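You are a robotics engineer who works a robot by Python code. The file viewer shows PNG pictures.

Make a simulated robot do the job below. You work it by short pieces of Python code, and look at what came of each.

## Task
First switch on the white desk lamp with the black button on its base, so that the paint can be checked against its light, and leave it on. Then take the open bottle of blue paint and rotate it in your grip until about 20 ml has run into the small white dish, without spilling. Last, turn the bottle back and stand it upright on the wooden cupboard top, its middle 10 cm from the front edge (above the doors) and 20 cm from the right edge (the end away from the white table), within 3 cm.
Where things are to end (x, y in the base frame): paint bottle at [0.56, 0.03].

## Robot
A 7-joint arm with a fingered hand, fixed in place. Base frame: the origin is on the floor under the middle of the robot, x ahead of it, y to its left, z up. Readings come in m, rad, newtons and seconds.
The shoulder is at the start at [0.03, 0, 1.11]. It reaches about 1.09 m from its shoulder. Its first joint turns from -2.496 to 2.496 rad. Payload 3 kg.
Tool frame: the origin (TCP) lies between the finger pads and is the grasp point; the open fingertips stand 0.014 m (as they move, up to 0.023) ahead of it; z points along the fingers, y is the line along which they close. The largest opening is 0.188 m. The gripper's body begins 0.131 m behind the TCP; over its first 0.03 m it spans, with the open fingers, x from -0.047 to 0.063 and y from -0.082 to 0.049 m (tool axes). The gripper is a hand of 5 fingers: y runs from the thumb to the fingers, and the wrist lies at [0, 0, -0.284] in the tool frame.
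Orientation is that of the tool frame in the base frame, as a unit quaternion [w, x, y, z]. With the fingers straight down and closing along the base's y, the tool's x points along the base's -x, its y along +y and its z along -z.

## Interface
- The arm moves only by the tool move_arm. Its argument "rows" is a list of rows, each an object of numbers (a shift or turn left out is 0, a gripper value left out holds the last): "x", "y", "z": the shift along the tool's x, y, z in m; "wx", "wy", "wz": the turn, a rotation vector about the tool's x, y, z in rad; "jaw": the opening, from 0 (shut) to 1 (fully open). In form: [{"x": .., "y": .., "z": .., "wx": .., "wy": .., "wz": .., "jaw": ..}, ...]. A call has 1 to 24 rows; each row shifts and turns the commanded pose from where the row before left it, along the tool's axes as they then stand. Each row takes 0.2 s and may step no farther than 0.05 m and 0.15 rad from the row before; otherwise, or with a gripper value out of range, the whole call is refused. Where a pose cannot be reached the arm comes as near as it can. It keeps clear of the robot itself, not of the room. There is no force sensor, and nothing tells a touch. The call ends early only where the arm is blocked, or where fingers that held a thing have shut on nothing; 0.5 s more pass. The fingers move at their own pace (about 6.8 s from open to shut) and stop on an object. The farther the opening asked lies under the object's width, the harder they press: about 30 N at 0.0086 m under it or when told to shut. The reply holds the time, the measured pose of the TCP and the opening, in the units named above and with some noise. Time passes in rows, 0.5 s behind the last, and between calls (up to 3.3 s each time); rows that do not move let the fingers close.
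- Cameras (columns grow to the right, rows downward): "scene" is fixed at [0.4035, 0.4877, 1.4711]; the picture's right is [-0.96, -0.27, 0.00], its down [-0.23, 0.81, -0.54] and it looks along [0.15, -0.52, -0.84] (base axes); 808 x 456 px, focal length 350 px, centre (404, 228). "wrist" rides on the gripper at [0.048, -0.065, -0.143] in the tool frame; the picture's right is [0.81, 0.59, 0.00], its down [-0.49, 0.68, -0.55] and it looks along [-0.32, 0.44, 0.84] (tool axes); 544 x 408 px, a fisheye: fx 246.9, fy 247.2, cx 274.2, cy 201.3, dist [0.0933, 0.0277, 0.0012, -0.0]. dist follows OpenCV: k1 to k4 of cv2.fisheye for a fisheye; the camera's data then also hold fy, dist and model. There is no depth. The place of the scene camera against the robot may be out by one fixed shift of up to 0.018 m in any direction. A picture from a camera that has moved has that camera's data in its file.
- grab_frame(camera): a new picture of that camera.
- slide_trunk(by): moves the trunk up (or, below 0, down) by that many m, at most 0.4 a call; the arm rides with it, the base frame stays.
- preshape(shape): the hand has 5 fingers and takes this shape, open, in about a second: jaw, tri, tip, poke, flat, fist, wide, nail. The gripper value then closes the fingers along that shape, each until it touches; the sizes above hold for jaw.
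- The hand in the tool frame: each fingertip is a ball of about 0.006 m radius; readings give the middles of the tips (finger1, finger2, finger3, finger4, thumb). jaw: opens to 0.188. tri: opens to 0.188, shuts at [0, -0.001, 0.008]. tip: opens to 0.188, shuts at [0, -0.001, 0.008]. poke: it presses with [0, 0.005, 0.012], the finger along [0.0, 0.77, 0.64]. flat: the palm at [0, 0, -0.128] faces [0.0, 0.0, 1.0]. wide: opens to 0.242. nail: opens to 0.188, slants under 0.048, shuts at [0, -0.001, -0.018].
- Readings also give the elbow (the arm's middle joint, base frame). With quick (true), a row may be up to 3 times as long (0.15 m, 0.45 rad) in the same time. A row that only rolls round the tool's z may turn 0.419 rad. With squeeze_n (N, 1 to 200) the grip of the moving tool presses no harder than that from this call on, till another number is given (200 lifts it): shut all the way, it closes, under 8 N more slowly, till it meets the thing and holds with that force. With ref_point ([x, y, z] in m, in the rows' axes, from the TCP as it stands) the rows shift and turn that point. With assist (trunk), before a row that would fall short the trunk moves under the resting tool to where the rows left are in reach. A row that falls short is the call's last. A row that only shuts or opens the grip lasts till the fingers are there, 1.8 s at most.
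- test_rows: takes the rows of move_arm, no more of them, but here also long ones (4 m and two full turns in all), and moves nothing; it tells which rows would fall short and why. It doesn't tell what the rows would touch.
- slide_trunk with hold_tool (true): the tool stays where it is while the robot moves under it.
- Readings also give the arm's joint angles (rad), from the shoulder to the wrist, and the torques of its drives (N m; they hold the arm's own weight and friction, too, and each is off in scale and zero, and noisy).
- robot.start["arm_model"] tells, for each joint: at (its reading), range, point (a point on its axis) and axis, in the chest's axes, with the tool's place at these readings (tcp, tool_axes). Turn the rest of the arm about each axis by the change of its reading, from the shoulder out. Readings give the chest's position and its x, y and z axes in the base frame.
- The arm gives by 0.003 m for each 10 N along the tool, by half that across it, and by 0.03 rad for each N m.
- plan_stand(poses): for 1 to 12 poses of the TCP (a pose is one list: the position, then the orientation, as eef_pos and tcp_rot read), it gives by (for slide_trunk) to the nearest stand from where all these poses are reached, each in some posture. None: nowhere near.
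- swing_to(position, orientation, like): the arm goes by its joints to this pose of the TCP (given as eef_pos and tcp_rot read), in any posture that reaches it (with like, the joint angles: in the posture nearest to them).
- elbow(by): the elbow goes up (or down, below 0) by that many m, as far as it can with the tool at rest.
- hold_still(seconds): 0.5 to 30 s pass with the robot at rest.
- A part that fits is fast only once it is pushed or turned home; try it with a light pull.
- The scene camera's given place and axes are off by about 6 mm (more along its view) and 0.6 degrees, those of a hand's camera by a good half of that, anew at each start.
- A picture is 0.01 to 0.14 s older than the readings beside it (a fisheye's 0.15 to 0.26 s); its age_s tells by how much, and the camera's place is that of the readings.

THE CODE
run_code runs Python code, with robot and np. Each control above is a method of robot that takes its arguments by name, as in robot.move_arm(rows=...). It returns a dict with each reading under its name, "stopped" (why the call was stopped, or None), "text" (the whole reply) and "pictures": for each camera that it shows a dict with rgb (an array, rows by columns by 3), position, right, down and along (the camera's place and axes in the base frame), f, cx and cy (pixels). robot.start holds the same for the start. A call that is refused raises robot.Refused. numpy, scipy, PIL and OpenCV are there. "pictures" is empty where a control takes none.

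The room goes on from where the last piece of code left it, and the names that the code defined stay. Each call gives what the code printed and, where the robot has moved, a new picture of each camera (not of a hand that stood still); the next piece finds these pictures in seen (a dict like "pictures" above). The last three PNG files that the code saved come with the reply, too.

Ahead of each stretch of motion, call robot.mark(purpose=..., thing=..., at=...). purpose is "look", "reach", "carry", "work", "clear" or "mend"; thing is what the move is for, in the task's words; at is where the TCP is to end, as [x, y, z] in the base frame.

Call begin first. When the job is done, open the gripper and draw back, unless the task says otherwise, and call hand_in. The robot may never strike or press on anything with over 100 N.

Request:
begin()

```text
The code runs in /workdir/runs/start0.
time: 0.0
eef_pos: [0.463, -0.0798, 1.06]
tcp_rot: [0.0, 0.001, 1.0, 0.0]
grip_width: 0.1877
shape: jaw
fingertips: [[0.0952, -0.0313, 0.0084], [0.059, 0.0809, 0.0085], [-0.0589, 0.081, 0.0085], [-0.0956, -0.0308, 0.008], [-0.0006, -0.0999, 0.0071]]
joint angles: [0.094, 0.169, 0.099, 0.408, -0.206, 0.335, -1.649]
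joint torques: [-0.03, -11.42, -1.46, -1.52, -0.17, 0.07, 0.1]
elbow: [0.3055, -0.0658, 1.5097]
trunk travel left (down, up): [-0.219, 0.271]
chest position: [-0.0004, -0.0001, 1.1957]
chest axes: [[1.0, 0.0, 0.0], [0.0, 1.0, 0.0], [0.0, 0.0, 1.0]]
at 0 s; pictures: scene, wrist
```

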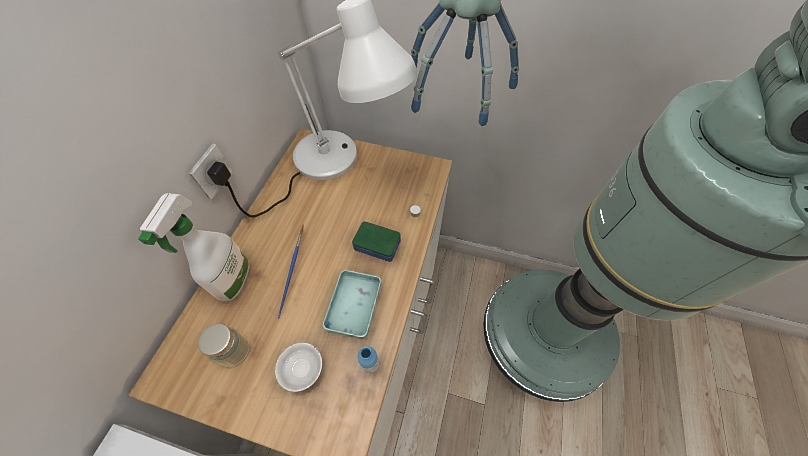

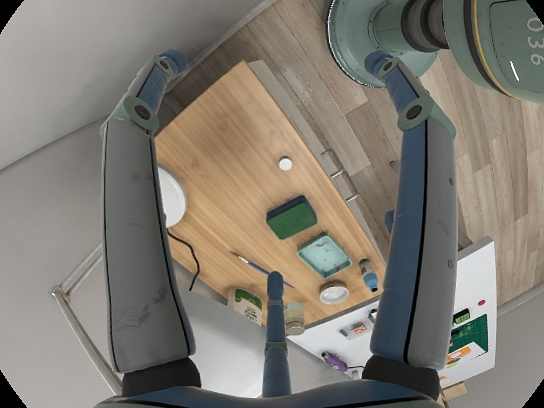

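```python
import cv2, json
from PIL import Image
s=robot.start
for k,v in s.items():
    if k not in('pictures','text'): print(k,v)
for c,p in s['pictures'].items():
    print(c,{k:v for k,v in p.items() if k!='rgb'})
def save(p,name,box=None,sc=2):
    im=p['rgb'] if isinstance(p,dict) else p
    im=np.asarray(im,dtype=np.uint8)
    if box: im=im[box[1]:box[3],box[0]:box[2]]
    im=cv2.resize(im,None,fx=sc,fy=sc,interpolation=cv2.INTER_CUBIC)
    Image.fromarray(im).save(name)
S0=s['pictures']['scene'];W0=s['pictures']['wrist']
save(S0,'a.png',(100,100,500,456),3)
save(W0,'b.png',None,2.5)
save(S0,'c.png',(260,320,410,410),8)
```

```text
stopped None
time 0.0
eef_pos [0.463, -0.0798, 1.06]
tcp_rot [0.0, 0.001, 1.0, 0.0]
grip_width 0.1877
shape jaw
fingertips [[0.0952, -0.0313, 0.0084], [0.059, 0.0809, 0.0085], [-0.0589, 0.081, 0.0085], [-0.0956, -0.0308, 0.008], [-0.0006, -0.0999, 0.0071]]
joint angles [0.094, 0.169, 0.099, 0.408, -0.206, 0.335, -1.649]
joint torques [-0.03, -11.42, -1.46, -1.52, -0.17, 0.07, 0.1]
elbow [0.3055, -0.0658, 1.5097]
trunk travel left (down, up) [-0.219, 0.271]
chest position [-0.0004, -0.0001, 1.1957]
chest axes [[1.0, 0.0, 0.0], [0.0, 1.0, 0.0], [0.0, 0.0, 1.0]]
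arm_model {'at': [0.09425, 0.16842, 0.09879, 0.40858, -0.20543, 0.33441, -1.64934], 'range': [[-2.46091, 2.46091], [-0.41888, 0.64577], [-0.62832, 0.62832], [-0.29671, 0.64577], [-2.86234, 2.86234], [-0.68068, 0.68068], [-3.00197, 3.00197]], 'point': [[0.03, 0.0, -0.085], [0.0601, -0.0028, 0.117], [0.1178, -0.0143, 0.2228], [0.3079, -0.0674, 0.315], [0.3589, -0.0715, 0.2824], [0.4635, -0.0798, 0.1473], [0.4635, -0.0798, 0.0873]], 'axis': [[0.0, 0.0, -1.0], [0.2823, 2.9867, 0.0], [1.7421, -0.1647, -0.9685], [0.7477, 3.869, 0.6871], [0.8405, -0.067, -0.5376], [0.2379, 2.9906, -0.0007], [0.0, -0.0002, -1.0]], 'slides': [False, False, False, False, False, False, False], 'tcp': [0.4635, -0.0799, -0.1366], 'tool_axes': [[-1.0, 0.0008, 0.0], [0.0008, 1.0, -0.0002], [0.0, -0.0002, -1.0]]}
scene {'position': array([0.4035, 0.4877, 1.4711]), 'right': array([-0.9622, -0.2725,  0.    ]), 'down': array([-0.2298,  0.8113, -0.5375]), 'along': array([ 0.1465, -0.5172, -0.8433]), 'f': 349.7, 'cx': 404.0, 'cy': 228.0, 'age_s': 0.074}
wrist {'position': array([ 0.4148, -0.1452,  1.2012]), 'right': array([-0.8091,  0.5878,  0.0013]), 'down': array([0.493 , 0.6775, 0.5458]), 'along': array([ 0.32  ,  0.4422, -0.8378]), 'f': 246.9, 'cx': 274.2, 'cy': 201.3, 'fy': 247.2, 'dist': array([ 0.0933,  0.0277,  0.0012, -0.    ]), 'model': 'fisheye', 'age_s': 0.255}
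at 0 s; pictures: a.png, b.png, c.png
```

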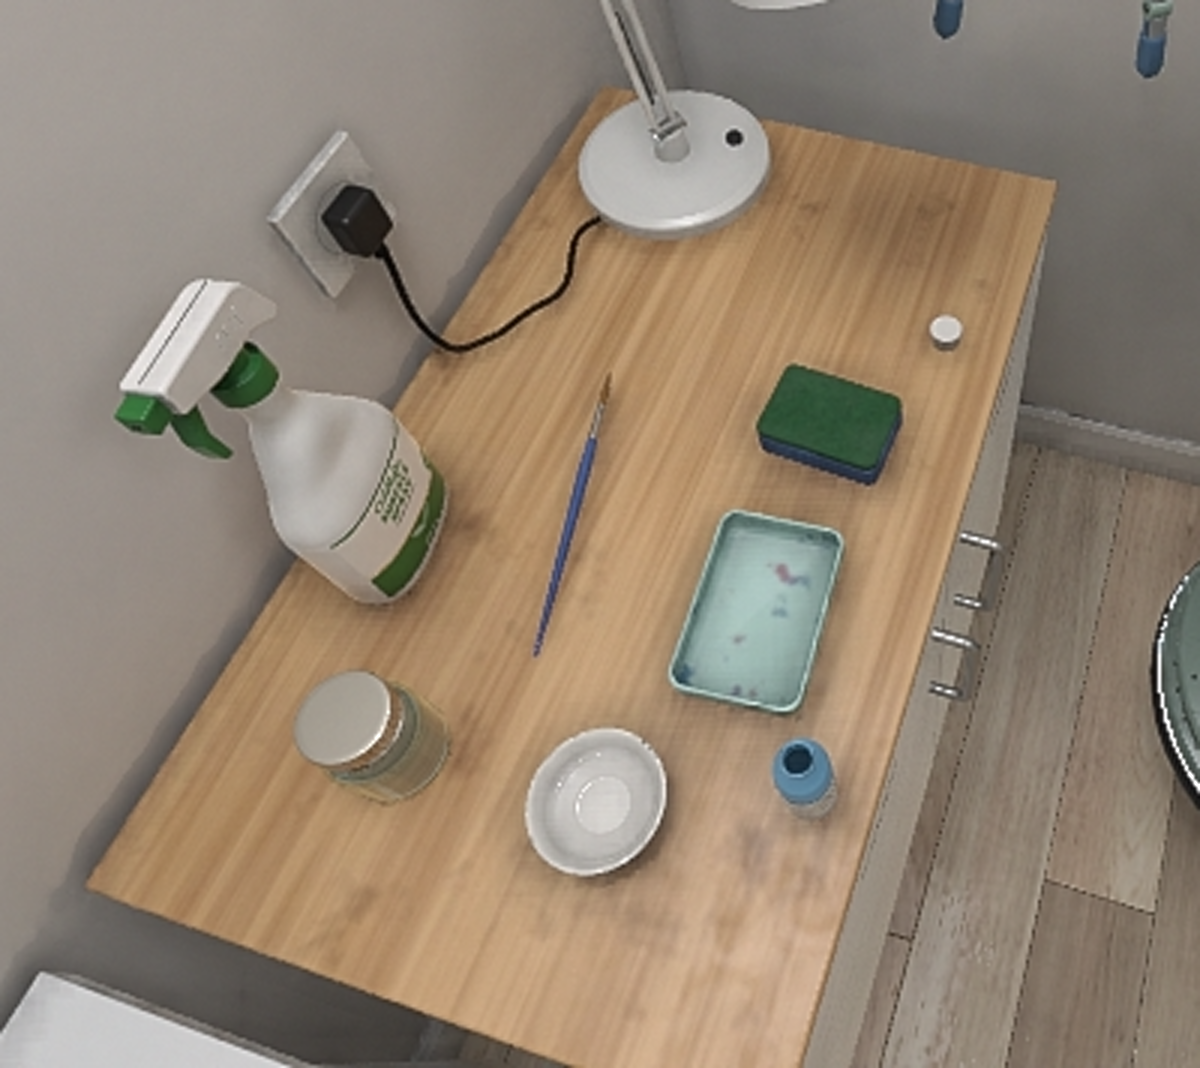

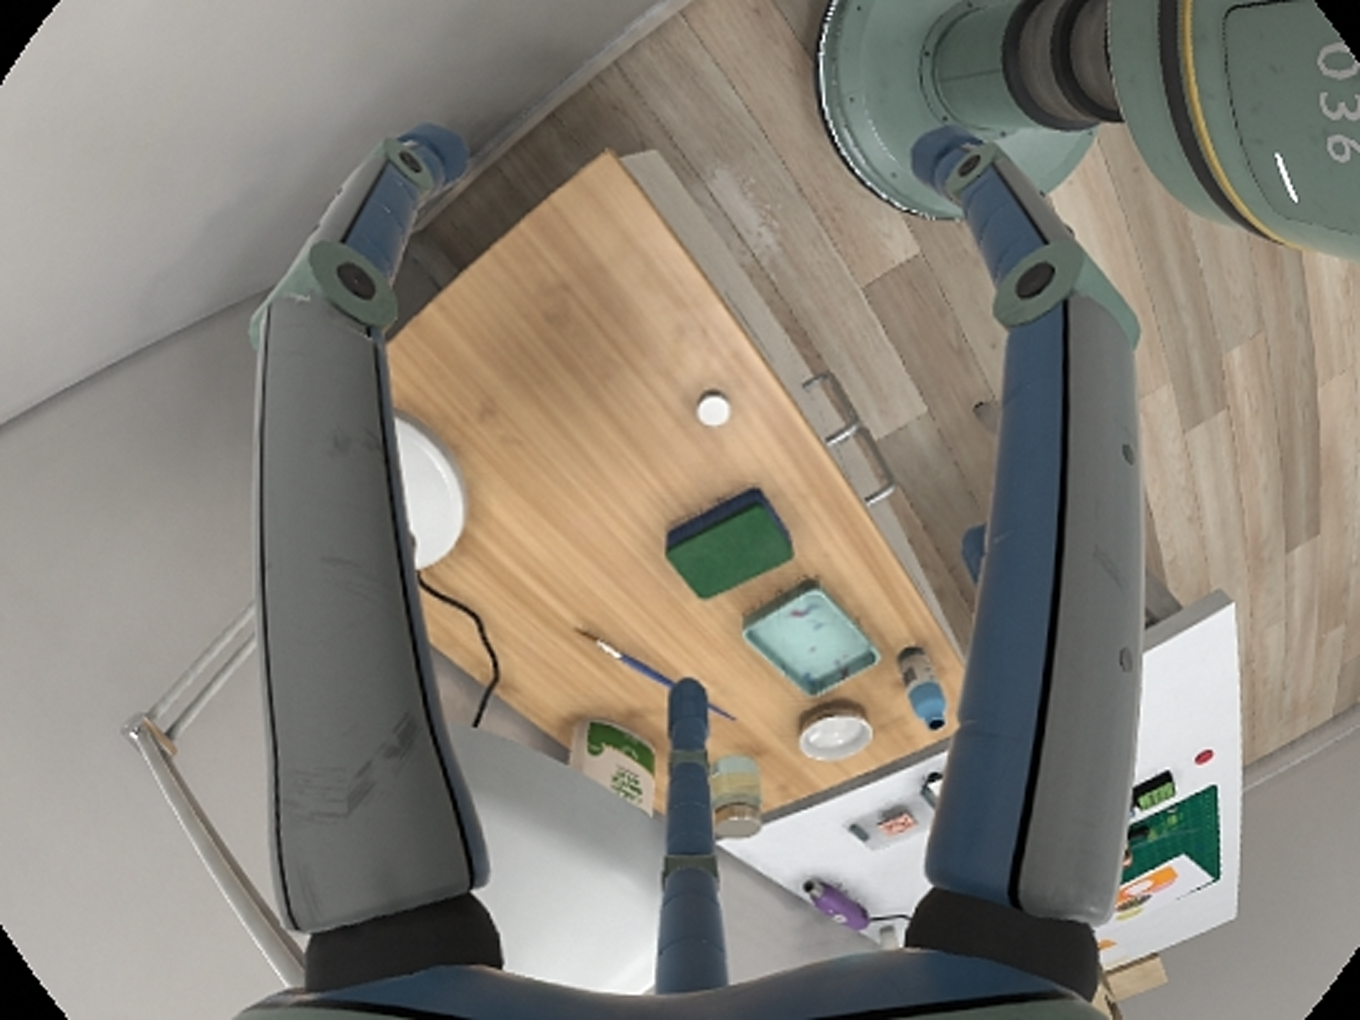

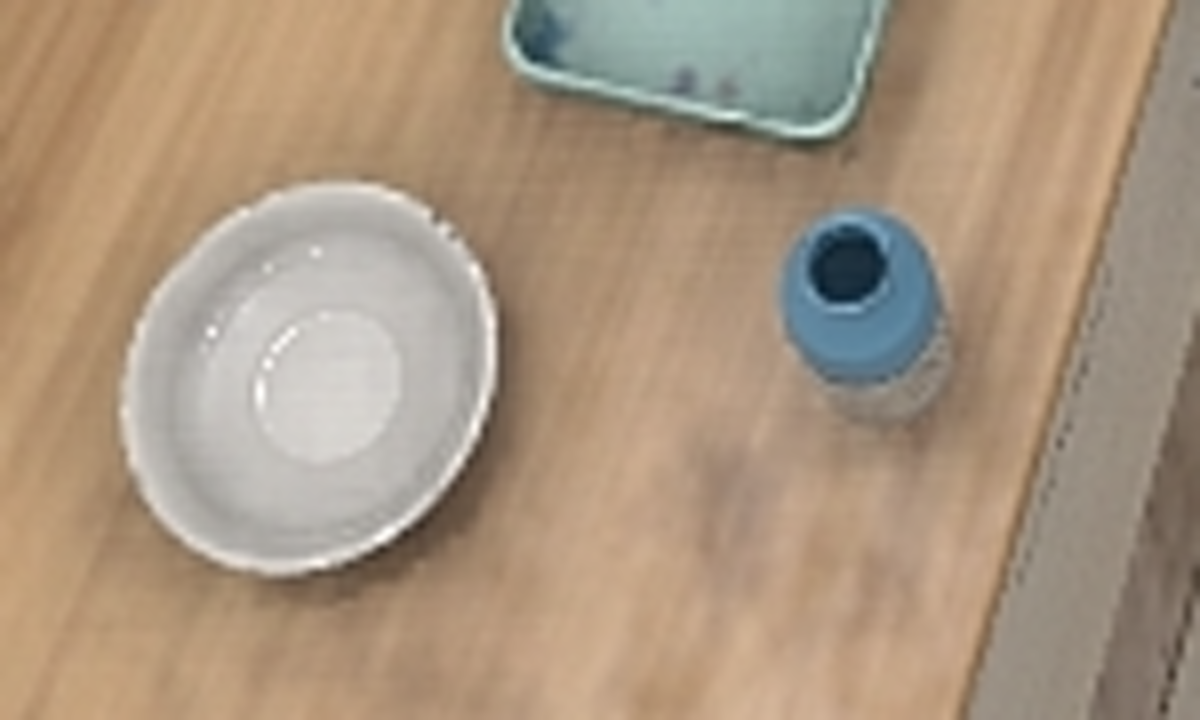

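```python
from scipy.spatial.transform import Rotation as Rot
def ray(p,u,v):
    if p.get('model')=='fisheye':
        K=np.array([[p['f'],0,p['cx']],[0,p['fy'],p['cy']],[0,0,1]])
        x=(u-p['cx'])/p['f'];y=(v-p['cy'])/p['fy'];td=np.hypot(x,y);k=p['dist'];t=td
        for i in range(20):
            t-= (t*(1+k[0]*t**2+k[1]*t**4+k[2]*t**6+k[3]*t**8)-td)/(1+3*k[0]*t**2+5*k[1]*t**4+7*k[2]*t**6+9*k[3]*t**8)
        d=np.array([np.sin(t)*x/td,np.sin(t)*y/td,np.cos(t)])
    else:
        d=np.array([(u-p['cx'])/p['f'],(v-p['cy'])/p['f'],1])
    d=d[0]*np.array(p['right'])+d[1]*np.array(p['down'])+d[2]*np.array(p['along'])
    return np.array(p['position']),d/np.linalg.norm(d)
def proj(p,X):
    d=np.array(X)-p['position'];x,y,z=d@p['right'],d@p['down'],d@p['along']
    if p.get('model')=='fisheye':
        r=np.hypot(x,y);t=np.arctan2(r,z);k=p['dist'];td=t*(1+k[0]*t**2+k[1]*t**4+k[2]*t**6+k[3]*t**8)
        return np.array([p['cx']+p['f']*td*x/r,p['cy']+p['fy']*td*y/r]).T
    return np.array([p['cx']+p['f']*x/z,p['cy']+p['f']*y/z]).T
def tri(*obs):
    A=np.zeros((3,3));b=np.zeros(3);R=[ray(*o) for o in obs]
    for o,d in R:
        M=np.eye(3)-np.outer(d,d);A+=M;b+=M@o
    X=np.linalg.solve(A,b)
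    return X.round(4),[round(float(np.linalg.norm(np.cross(X-o,d))),4) for o,d in R]
def onz(p,u,v,z):
    o,d=ray(p,u,v);return (o+d*(z-o[2])/d[2]).round(4)
a=lambda x,y:(100+(x+.5)/3-.5,100+(y+.5)/3-.5)
b=lambda x,y:((x+.5)/2.5-.5,(y+.5)/2.5-.5)
for n,pa,pb in [('corner',(1056,181),(609,150)),('cap',(945,327),(713,410)),('mouth',(798,759),(934,722)),('dish',(596,802),(836,737)),('brushtip',(610,372),(575,629)),('brushend',(536,656),(735,718)),('jar',(343,719),(739,821)),('sponge',(830,416),(729,552)),('tray',(757,610),(812,640))]:
    print(n,tri((S0,*a(*pa)),(W0,*b(*pb))))
print('tips')
R0=Rot.from_quat(np.roll(s['tcp_rot'],-1))
for t in s['fingertips']:
    X=np.array(s['eef_pos'])+R0.apply(t);print(X,proj(S0,X),proj(W0,X))
save(S0,'a.png',(260,0,540,200),5)
save(W0,'b.png',(280,210,420,330),8)
```

```text
corner (array([ 0.458 , -0.166 ,  0.7929]), [0.0006, 0.0006])
cap (array([0.509 , 0.015 , 0.7961]), [0.0022, 0.0022])
mouth (array([0.5023, 0.3707, 0.8593]), [0.0017, 0.0017])
dish (array([0.6204, 0.4165, 0.7963]), [0.0038, 0.0038])
brushtip (array([0.7455, 0.1248, 0.7891]), [0.0057, 0.0057])
brushend (array([0.7048, 0.3404, 0.776 ]), [0.0047, 0.0047])
jar (array([0.7592, 0.4217, 0.8518]), [0.0072, 0.0072])
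sponge (array([0.5683, 0.1224, 0.8044]), [0.0026, 0.0026])
tray (array([0.5713, 0.272 , 0.7859]), [0.0038, 0.0038])
tips
[ 0.36773759 -0.11090954  1.0516    ] [508.95988727  94.1232407 ] [375.24959068  59.02041945]
[0.40416192 0.00121784 1.0515    ] [480.18763335 130.23131495] [392.25375302 216.62213841]
[0.52206188 0.00108204 1.0515    ] [414.39906787 117.68102932] [273.12916083 276.98167604]
[ 0.55853821 -0.11079114  1.052     ] [411.09471357  77.08069338] [153.83216486 217.25084264]
[ 0.4634002 -0.179701   1.0529   ] [465.48044516  64.46643705] [169.49923351  60.42464287]
at 0 s; pictures: a.png, b.png
```

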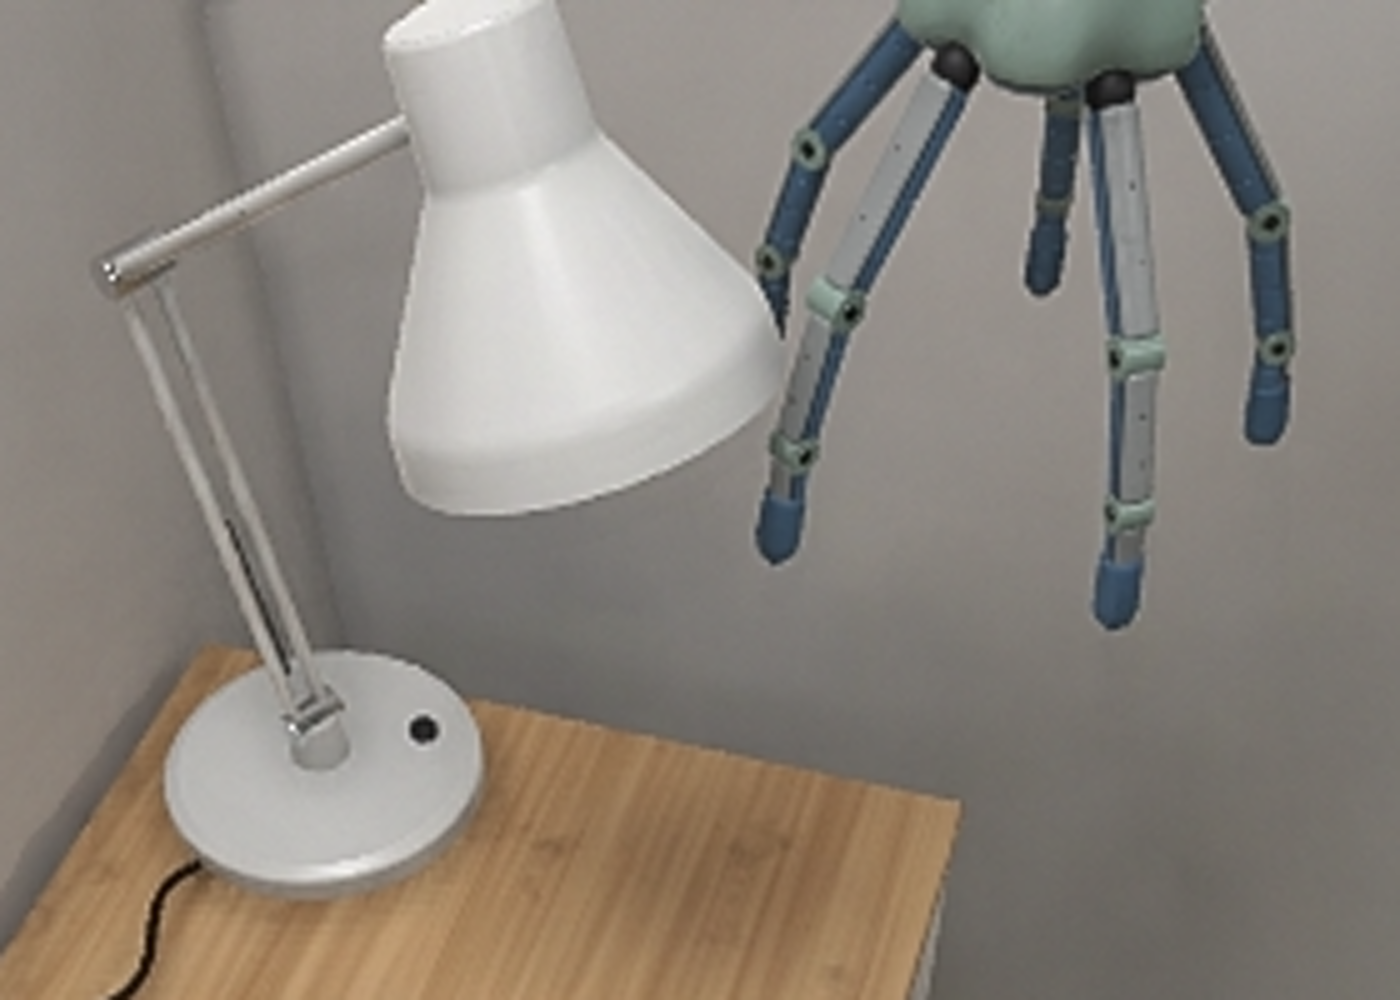

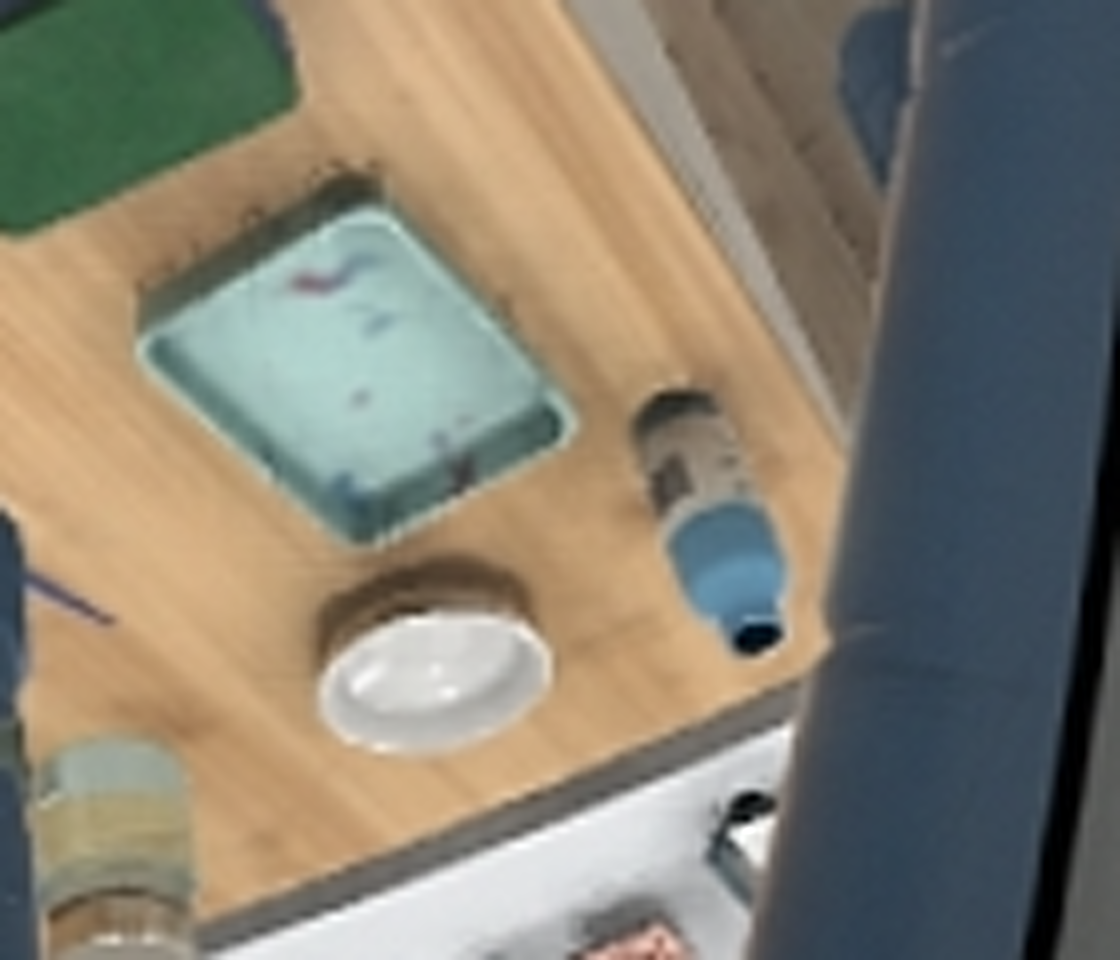

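```python
def avg(cam,n=6):
    fr=[robot.grab_frame(camera=cam) for i in range(n)]
    ps=[f['pictures'][cam] for f in fr]
    p=dict(ps[0]);p['rgb']=np.mean([q['rgb'] for q in ps],0)
    for k in('position','right','down','along'):p[k]=np.mean([q[k] for q in ps],0)
    p['t']=fr[-1].get('time')
    return p
S1=avg('scene');W1=avg('wrist');print(S1['t'],W1['t'],W1['position'],W1['along'])
save(S1,'a.png',(395,30,535,140),9)
save(W1,'b.png',(30,150,300,408),4)
save(S1,'c.png',(470,250,650,420),6)
```

```text
None None [ 0.4148 -0.1452  1.2012] [ 0.32    0.4422 -0.8378]
at 0 s; pictures: a.png, b.png, c.png
```

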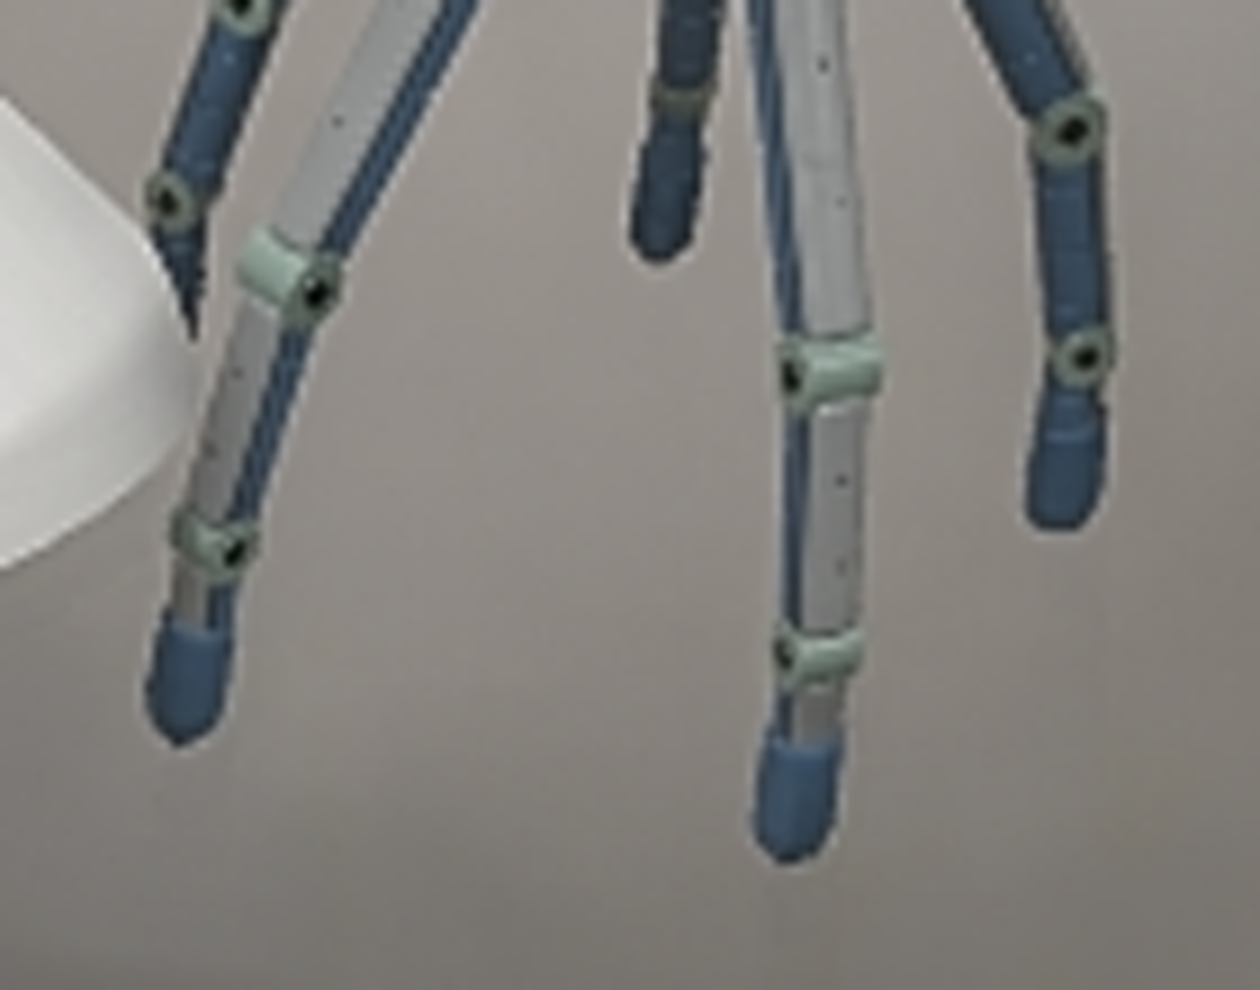

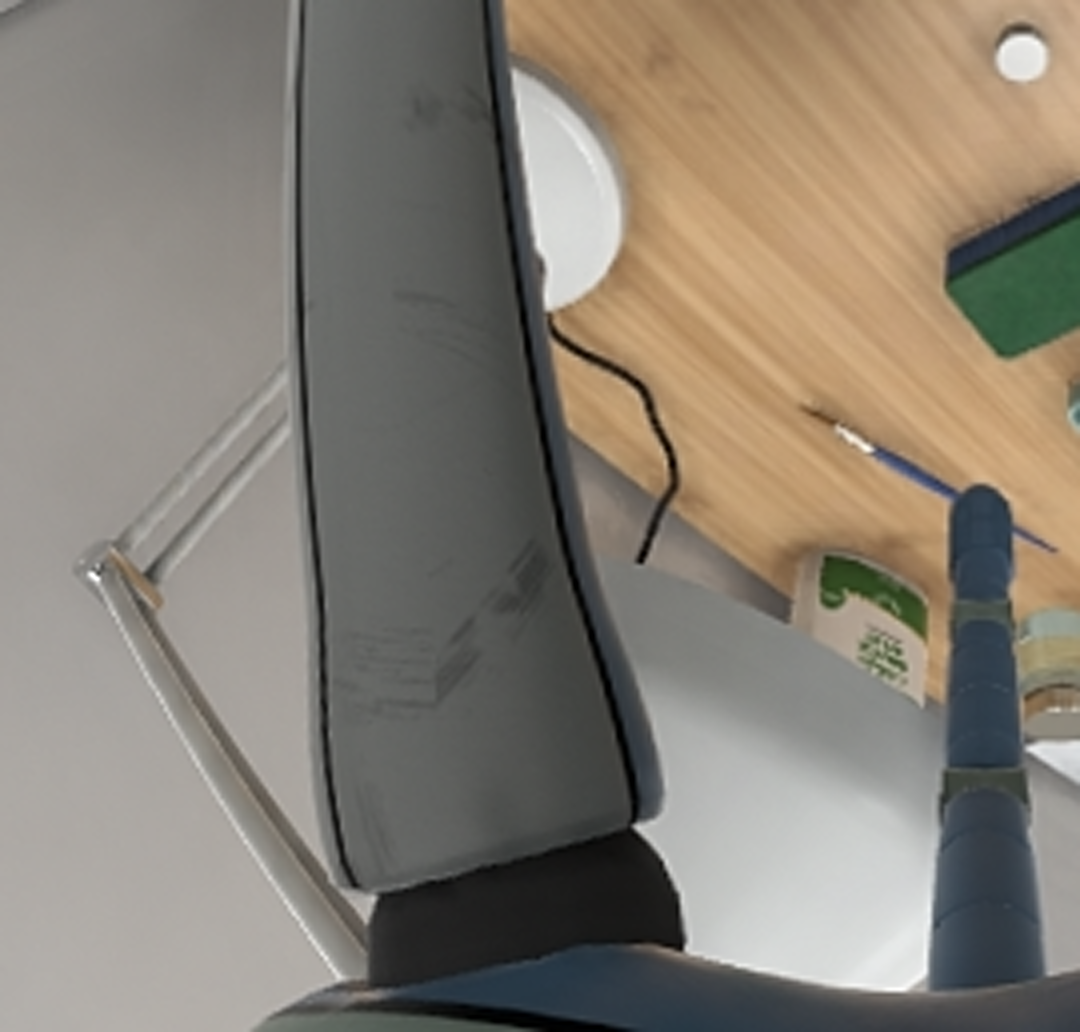

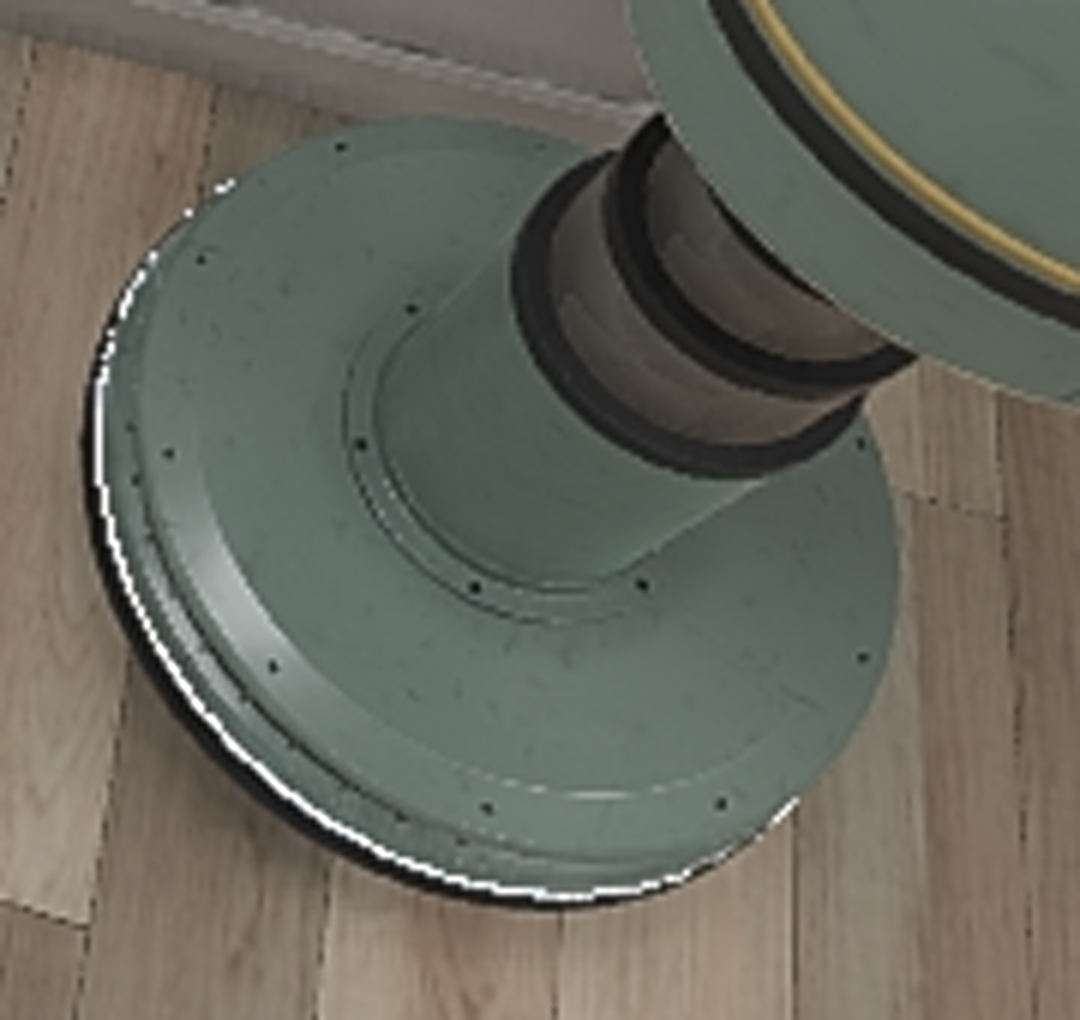

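```python
from scipy.optimize import least_squares
def px(box,sc): return lambda x,y:(box[0]+(x+.5)/sc-.5,box[1]+(y+.5)/sc-.5)
def corr(p,c):
    # c: shift and turn in the camera's own axes
    q=dict(p);M=np.array([p['right'],p['down'],p['along']]).T
    U,_,Vt=np.linalg.svd(M);M=U@Vt
    q['position']=np.array(p['position'])+M@c[:3]
    M=M@Rot.from_rotvec(c[3:6]).as_matrix()
    q['right'],q['down'],q['along']=M.T
    return q
f9=px((395,30),9);f6=px((470,250),6);f4=px((30,150),4);f5=px((260,0),5);f8=px((280,210),8);c8=px((260,320),8)
tipsW=[np.array(s['eef_pos'])+R0.apply(t) for t in s['fingertips']]
known=[(S1,tipsW[0],f9(1059,502),1.),(S1,tipsW[1],f9(791,832),1.),(S1,tipsW[2],f9(183,713),1.),(S1,tipsW[4],f9(659,238),1.),
       (W1,tipsW[2],f4(981,510),3.),(W1,tipsW[0],b(941,155),4.),(W1,tipsW[4],b(437,155),4.)]
pts={}
for n,pa,pb in [('corner',(1056,181),(609,150)),('cap',(945,327),(713,410)),('brushtip',(610,372),(575,629)),('brushend',(536,656),(735,718)),('jar',(343,719),(739,821)),('sponge',(830,416),(729,552))]:
    pts[n]=[(S1,a(*pa)),(W1,b(*pb))]
pts['mouth']=[(S1,c8(846,264)),(W1,f8(756,635))]
pts['dish']=[(S1,c8(310,378)),(W1,f8(436,682))]
pts['red']=[(S1,a(782,571)),(W1,f8(310,283))]
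pts['dot']=[(S1,a(739,639)),(W1,f8(361,398))]
pts['lampelbow']=[(S1,f5(113,272)),(W1,f4(100,566))]
ringO=[f6(*q) for q in [(340,147),(201,259),(168,454),(273,666),(487,808),(721,804),(863,657),(860,442)]]
for q in ringO: 
    X=onz(S1,*q,0.08);print(X,np.hypot(*X[:2]),np.degrees(np.arctan2(X[1],X[0])))
edges={'front':[(S1,a(1056,181)),(S1,c8(1172,0)),(S1,c8(960,718)),(S1,a(802,1066)),(W1,b(609,150)),(W1,f8(560,0)),(W1,f8(843,455))],
'right':[(S1,f5(961,802)),(S1,f5(480,700)),(S1,f5(207,645)),(W1,b(609,150)),(W1,b(390,343))]}
def bundle(show=True):
    names=list(pts)
    def cams(x):
        cache={}
        def C(p):
            if id(p) not in cache: cache[id(p)]=corr(p,x[6:12] if p.get('model')=='fisheye' else x[:6])
            return cache[id(p)]
        return C
    def res(x):
        C=cams(x);r=[]
        r+=list(x[:3]/0.012)+list(x[3:6]/0.008)+list(x[6:9]/0.003)+list(x[9:12]/0.006)
        for p,X,uv,sg in known: r+=list((proj(C(p),X)-uv)/sg)
        rr,zz,ph=x[12:15]
        for i,q in enumerate(ringO):
            t=ph+i*np.pi/6;r+=list((proj(C(S1),[rr*np.cos(t),rr*np.sin(t),zz])-q)/0.4)
        zt,xf,yr=x[15:18]
        for p,uv in edges['front']:
            o,d=ray(C(p),*uv);r.append(((o+d*(zt-o[2])/d[2])[0]-xf)/0.0015)
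        for p,uv in edges['right']:
            o,d=ray(C(p),*uv);r.append(((o+d*(zt-o[2])/d[2])[1]-yr)/0.002)
        r+=[(xf-.46)/.004,(yr+.17)/.004]
        for i,n in enumerate(names):
            X=x[18+3*i:21+3*i]
            for p,uv in pts[n]: r+=list((proj(C(p),X)-uv)/0.7)
            if n in ontop: r.append((X[2]-zt-ontop[n])/0.002)
        return np.array(r)
    x0=np.r_[np.zeros(12),0.25,0.08,-0.8,0.78,.46,-.17,np.concatenate([tri(*[(p,*uv) for p,uv in pts[n]])[0] for n in names])]
    o=least_squares(res,x0,x_scale=0.01);x=o.x
    if show:
        print('cost',o.cost,'n',len(o.fun)-len(x));print(x[:6].round(4),x[6:12].round(4),x[12:18].round(4))
        for i,n in enumerate(names):print(n,x[18+3*i:21+3*i].round(4))
        print(o.fun.round(1))
    return x,{n:x[18+3*i:21+3*i] for i,n in enumerate(names)}
ontop={'corner':0,'brushtip':0.003,'brushend':0.003,'red':0.002,'dot':0.002}
X_,P=bundle()
```

```text
[ 0.0685 -0.2816  0.08  ] 0.2898116802339064 -76.32817368207503
[ 0.1546 -0.1677  0.08  ] 0.22808868889096626 -47.32752650637597
[ 0.1584 -0.0231  0.08  ] 0.16007551343038073 -8.297144969836872
[0.0763 0.0942 0.08  ] 0.12122429624460603 50.993261995028824
[-0.0587  0.1422  0.08  ] 0.15383929927037499 112.43078010781555
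[-0.1965  0.1009  0.08  ] 0.22089151183329794 152.82013615601142
[-0.2833 -0.0133  0.08  ] 0.2836120237225495 -177.31212577590424
[-0.2865 -0.1575  0.08  ] 0.32693806752961635 -151.20072299647245
cost 1952.2572463654296 n 54
[-0.0011 -0.0142  0.0073 -0.0374  0.0018 -0.0067] [-0.0018 -0.0016  0.0016  0.0027  0.0046  0.0083] [ 0.2006  0.3197 -0.5625  0.7604  0.4582 -0.1659]
corner [ 0.4578 -0.1678  0.7601]
cap [0.5091 0.0211 0.7761]
brushtip [0.751  0.1315 0.7663]
brushend [0.7068 0.3491 0.7631]
jar [0.7638 0.4287 0.8417]
sponge [0.5688 0.1296 0.789 ]
mouth [0.5013 0.3772 0.8546]
dish [0.6213 0.4248 0.7871]
red [0.5674 0.2462 0.7639]
dot [0.5793 0.3003 0.7638]
lampelbow [ 0.8454 -0.1204  1.0206]
[ -0.1  -1.2   0.6  -4.7   0.2  -0.8  -0.6  -0.5   0.5   0.5   0.8   1.4
   0.3   0.6   0.1   1.8   0.5   1.3   0.5  -1.7  -0.1   0.9   0.2  -0.3
  -1.4   0.2 -35.4  -2.5  -9.1   9.4  10.9   4.1  14.6 -10.1   3.9 -20.4
  -8.  -13.4  -3.    7.7  21.9  26.8  -0.6  -0.9  -0.   -0.7  -0.2   0.5
   1.7  -0.5   0.8   2.7  -1.   -1.6  -0.5   1.   -0.2  -0.3   0.2   0.
  -0.2  -0.   -0.    0.   -0.   -0.2   1.2  -0.7  -1.1   1.5   0.4   0.1
  -0.4   0.5  -0.2   1.3   1.1  -2.2   1.7  -0.3  -0.2   0.3  -0.2   0.1
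   0.   -0.1   0.1   0.2   0.1  -0.3   0.2  -0.2   0.4  -0.2  -0.7   0.7
  -0.2   0.3  -0.1  -0.7   0.7  -0.2  -0.6   0.4  -0.3]
at 0 s; pictures: none, as the robot has not moved
```

```python
def bundle(show=True):
    names=list(pts)
    def cams(x):
        cache={}
        def C(p):
            if id(p) not in cache: cache[id(p)]=corr(p,x[6:12] if p.get('model')=='fisheye' else x[:6])
            return cache[id(p)]
        return C
    def res(x):
        C=cams(x);r=[]
        r+=list(x[:3]/0.012)+list(x[3:6]/0.008)+list(x[6:9]/0.003)+list(x[9:12]/0.006)
        for p,X,uv,sg in known: r+=list((proj(C(p),X)-uv)/sg)
        rr,zz,ph=x[12:15]
        for i,q in enumerate(ringO):
            t=ph+i*np.pi/5;r+=list((proj(C(S1),[rr*np.cos(t),rr*np.sin(t),zz])-q)/0.5)
        zt,xf,yr=x[15:18]
        for p,uv in edges['front']:
            o,d=ray(C(p),*uv);r.append(((o+d*(zt-o[2])/d[2])[0]-xf)/0.0015)
        for p,uv in edges['right']:
            o,d=ray(C(p),*uv);r.append(((o+d*(zt-o[2])/d[2])[1]-yr)/0.002)
        r+=[(xf-.46)/.004,(yr+.17)/.004]
        for i,n in enumerate(names):
            X=x[18+3*i:21+3*i]
            for p,uv in pts[n]: r+=list((proj(C(p),X)-uv)/0.7)
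            if n in ontop: r.append((X[2]-zt-ontop[n])/0.002)
        return np.array(r)
    x0=np.r_[np.zeros(12),0.2,0.28,-0.9,0.78,.46,-.17,np.concatenate([tri(*[(p,*uv) for p,uv in pts[n]])[0] for n in names])]
    o=least_squares(res,x0,x_scale=0.01);x=o.x
    if show:
        print('cost',o.cost,'n',len(o.fun)-len(x));print(x[:6].round(4),x[6:12].round(4),x[12:18].round(4))
        sd=np.sqrt(np.diag(np.linalg.inv(o.jac.T@o.jac)))
        print('sd top',sd[15])
        for i,n in enumerate(names):print(n,x[18+3*i:21+3*i].round(4),sd[18+3*i:21+3*i].round(4))
        print(o.fun.round(1))
    return x,{n:x[18+3*i:21+3*i] for i,n in enumerate(names)}
X_,P=bundle()
cal=lambda p:corr(p,X_[6:12] if p.get('model')=='fisheye' else X_[:6])
```

```text
cost 6.429953378429852 n 54
[-0.0018  0.0099  0.0081 -0.0047  0.0007 -0.0036] [-0.0017 -0.0007 -0.0021 -0.0012  0.0024  0.0029] [ 0.1993  0.266  -0.9613  0.7685  0.4594 -0.1684]
sd top 0.002819281302546258
corner [ 0.4594 -0.1683  0.7684] [0.0016 0.0022 0.0032]
cap [0.5106 0.0207 0.7803] [0.0018 0.0018 0.0032]
brushtip [0.7507 0.1314 0.7738] [0.003  0.0022 0.0031]
brushend [0.7049 0.3484 0.7703] [0.0028 0.0027 0.0033]
jar [0.76   0.4289 0.8467] [0.0032 0.003  0.0039]
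sponge [0.5701 0.1301 0.7925] [0.002  0.002  0.0031]
mouth [0.5014 0.3796 0.8571] [0.0017 0.0027 0.0034]
dish [0.6199 0.4241 0.7924] [0.0024 0.0029 0.0041]
red [0.5678 0.2465 0.7702] [0.002  0.0023 0.0031]
dot [0.5793 0.3004 0.7702] [0.0021 0.0025 0.0032]
lampelbow [ 0.8477 -0.1199  1.0265] [0.0033 0.0018 0.0021]
[-0.1  0.8  0.7 -0.6  0.1 -0.4 -0.6 -0.2 -0.7 -0.2  0.4  0.5 -0.5  0.3
  0.1 -0.4  0.9  0.  -0.2 -0.2 -0.1 -0.2 -0.1 -0.  -0.5  0.3  0.3 -0.1
 -0.2  0.1  0.2 -0.2 -0.1  0.3  0.2  0.  -0.1 -0.  -0.1 -0.1  0.   0.2
 -0.1 -0.5  0.3 -0.3  0.  -0.   0.6  0.1 -0.3  0.5  0.1 -0.2 -0.2  0.4
 -0.1 -0.1  0.1 -0.  -0.   0.2  0.1 -0.1  0.1 -0.2  0.9 -0.5 -0.9  1.2
  0.  -0.3  0.3  0.5 -0.6  0.5  0.4 -0.9  0.7 -0.3 -0.2  0.3 -0.2  0.1
  0.  -0.1  0.1 -0.1 -0.   0.1 -0.1 -0.  -0.1  0.1  0.1 -0.2 -0.2 -0.2
  0.3 -0.  -0.1 -0.  -0.   0.  -0. ]
at 0 s; pictures: none, as the robot has not moved
```

```python
Sc=cal(S1);Wc=cal(W1);ZT=0.769
for z in(0.785,0.79,0.795,0.80):print('button',onz(Sc,*f5(424,728),z))
for z in (0.785,):
  for q in [(166,775),(200,700),(340,650),(440,680),(483,760),(440,840),(310,884),(220,860)]:print('base',onz(Sc,*f5(*q),z))
print('post',onz(Sc,*f5(319,752),0.79))
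print('back corner',onz(Sc,*f5(207,645),ZT),onz(Sc,*a(86,885),ZT))
print('dish',[onz(Sc,*c8(*q),0.7924) for q in [(120,410),(498,350),(340,180),(275,576)]])
print('mouth',[onz(Sc,*c8(*q),0.857) for q in [(809,266),(886,264),(850,227),(846,303)]])
print('body',[onz(Sc,*c8(*q),0.835) for q in [(779,290),(940,280),(858,206)]])
print('tray',[onz(Sc,*a(*q),0.785) for q in [(728,508),(848,533),(797,716),(665,686)]])
print('sponge',[onz(Sc,*a(*q),0.793) for q in [(790,363),(905,390),(873,468),(754,432)]])
# upper arm of lamp: intersection of two planes
def plane(p,u1,u2):
    o,d1=ray(p,*u1);_,d2=ray(p,*u2);n=np.cross(d1,d2);return o,n/np.linalg.norm(n)
o2,n2=plane(Wc,f4(112,580),f4(362,975))
for q in [(113,275),(250,205),(408,128),(470,98)]:
    o,d=ray(Sc,*f5(*q));print('arm',o+d*((o2-o)@n2)/(d@n2))
save(S1,'a.png',(270,0,430,130),8)
save(W1,'b.png',(100,270,330,408),6)
save(S1,'c.png',(285,120,365,185),14)
```

```text
button [ 0.7449 -0.1251  0.785 ]
button [ 0.7424 -0.1205  0.79  ]
button [ 0.7398 -0.1159  0.795 ]
button [ 0.7373 -0.1113  0.8   ]
base [ 0.8625 -0.0554  0.785 ]
base [ 0.869  -0.1112  0.785 ]
base [ 0.8113 -0.1684  0.785 ]
base [ 0.7497 -0.1616  0.785 ]
base [ 0.7065 -0.1117  0.785 ]
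base [ 0.7082 -0.0528  0.785 ]
base [ 0.7604 -0.0073  0.785 ]
base [ 0.8105 -0.0093  0.785 ]
post [ 0.7891 -0.0888  0.79  ]
back corner [ 0.8951 -0.1669  0.769 ] [0.8995 0.5488 0.769 ]
dish [array([0.6578, 0.4421, 0.7924]), array([0.5815, 0.4069, 0.7924]), array([0.6319, 0.3821, 0.7924]), array([0.6096, 0.4636, 0.7924])]
mouth [array([0.5089, 0.382 , 0.857 ]), array([0.4936, 0.3773, 0.857 ]), array([0.5033, 0.3723, 0.857 ]), array([0.499 , 0.3869, 0.857 ])]
body [array([0.5172, 0.3845, 0.835 ]), array([0.4847, 0.373 , 0.835 ]), array([0.5067, 0.3632, 0.835 ])]
tray [array([0.6169, 0.2178, 0.785 ]), array([0.5295, 0.2127, 0.785 ]), array([0.5219, 0.3414, 0.785 ]), array([0.6097, 0.3468, 0.785 ])]
sponge [array([0.6134, 0.0945, 0.793 ]), array([0.5226, 0.0936, 0.793 ]), array([0.5263, 0.163 , 0.793 ]), array([0.6184, 0.1587, 0.793 ])]
arm [ 0.84588332 -0.11675329  1.02724477]
arm [ 0.74350397 -0.0685848   1.09979674]
arm [ 0.65819073 -0.03261446  1.15793552]
arm [ 0.63040069 -0.02113751  1.17674015]
at 0 s; pictures: a.png, b.png, c.png
```

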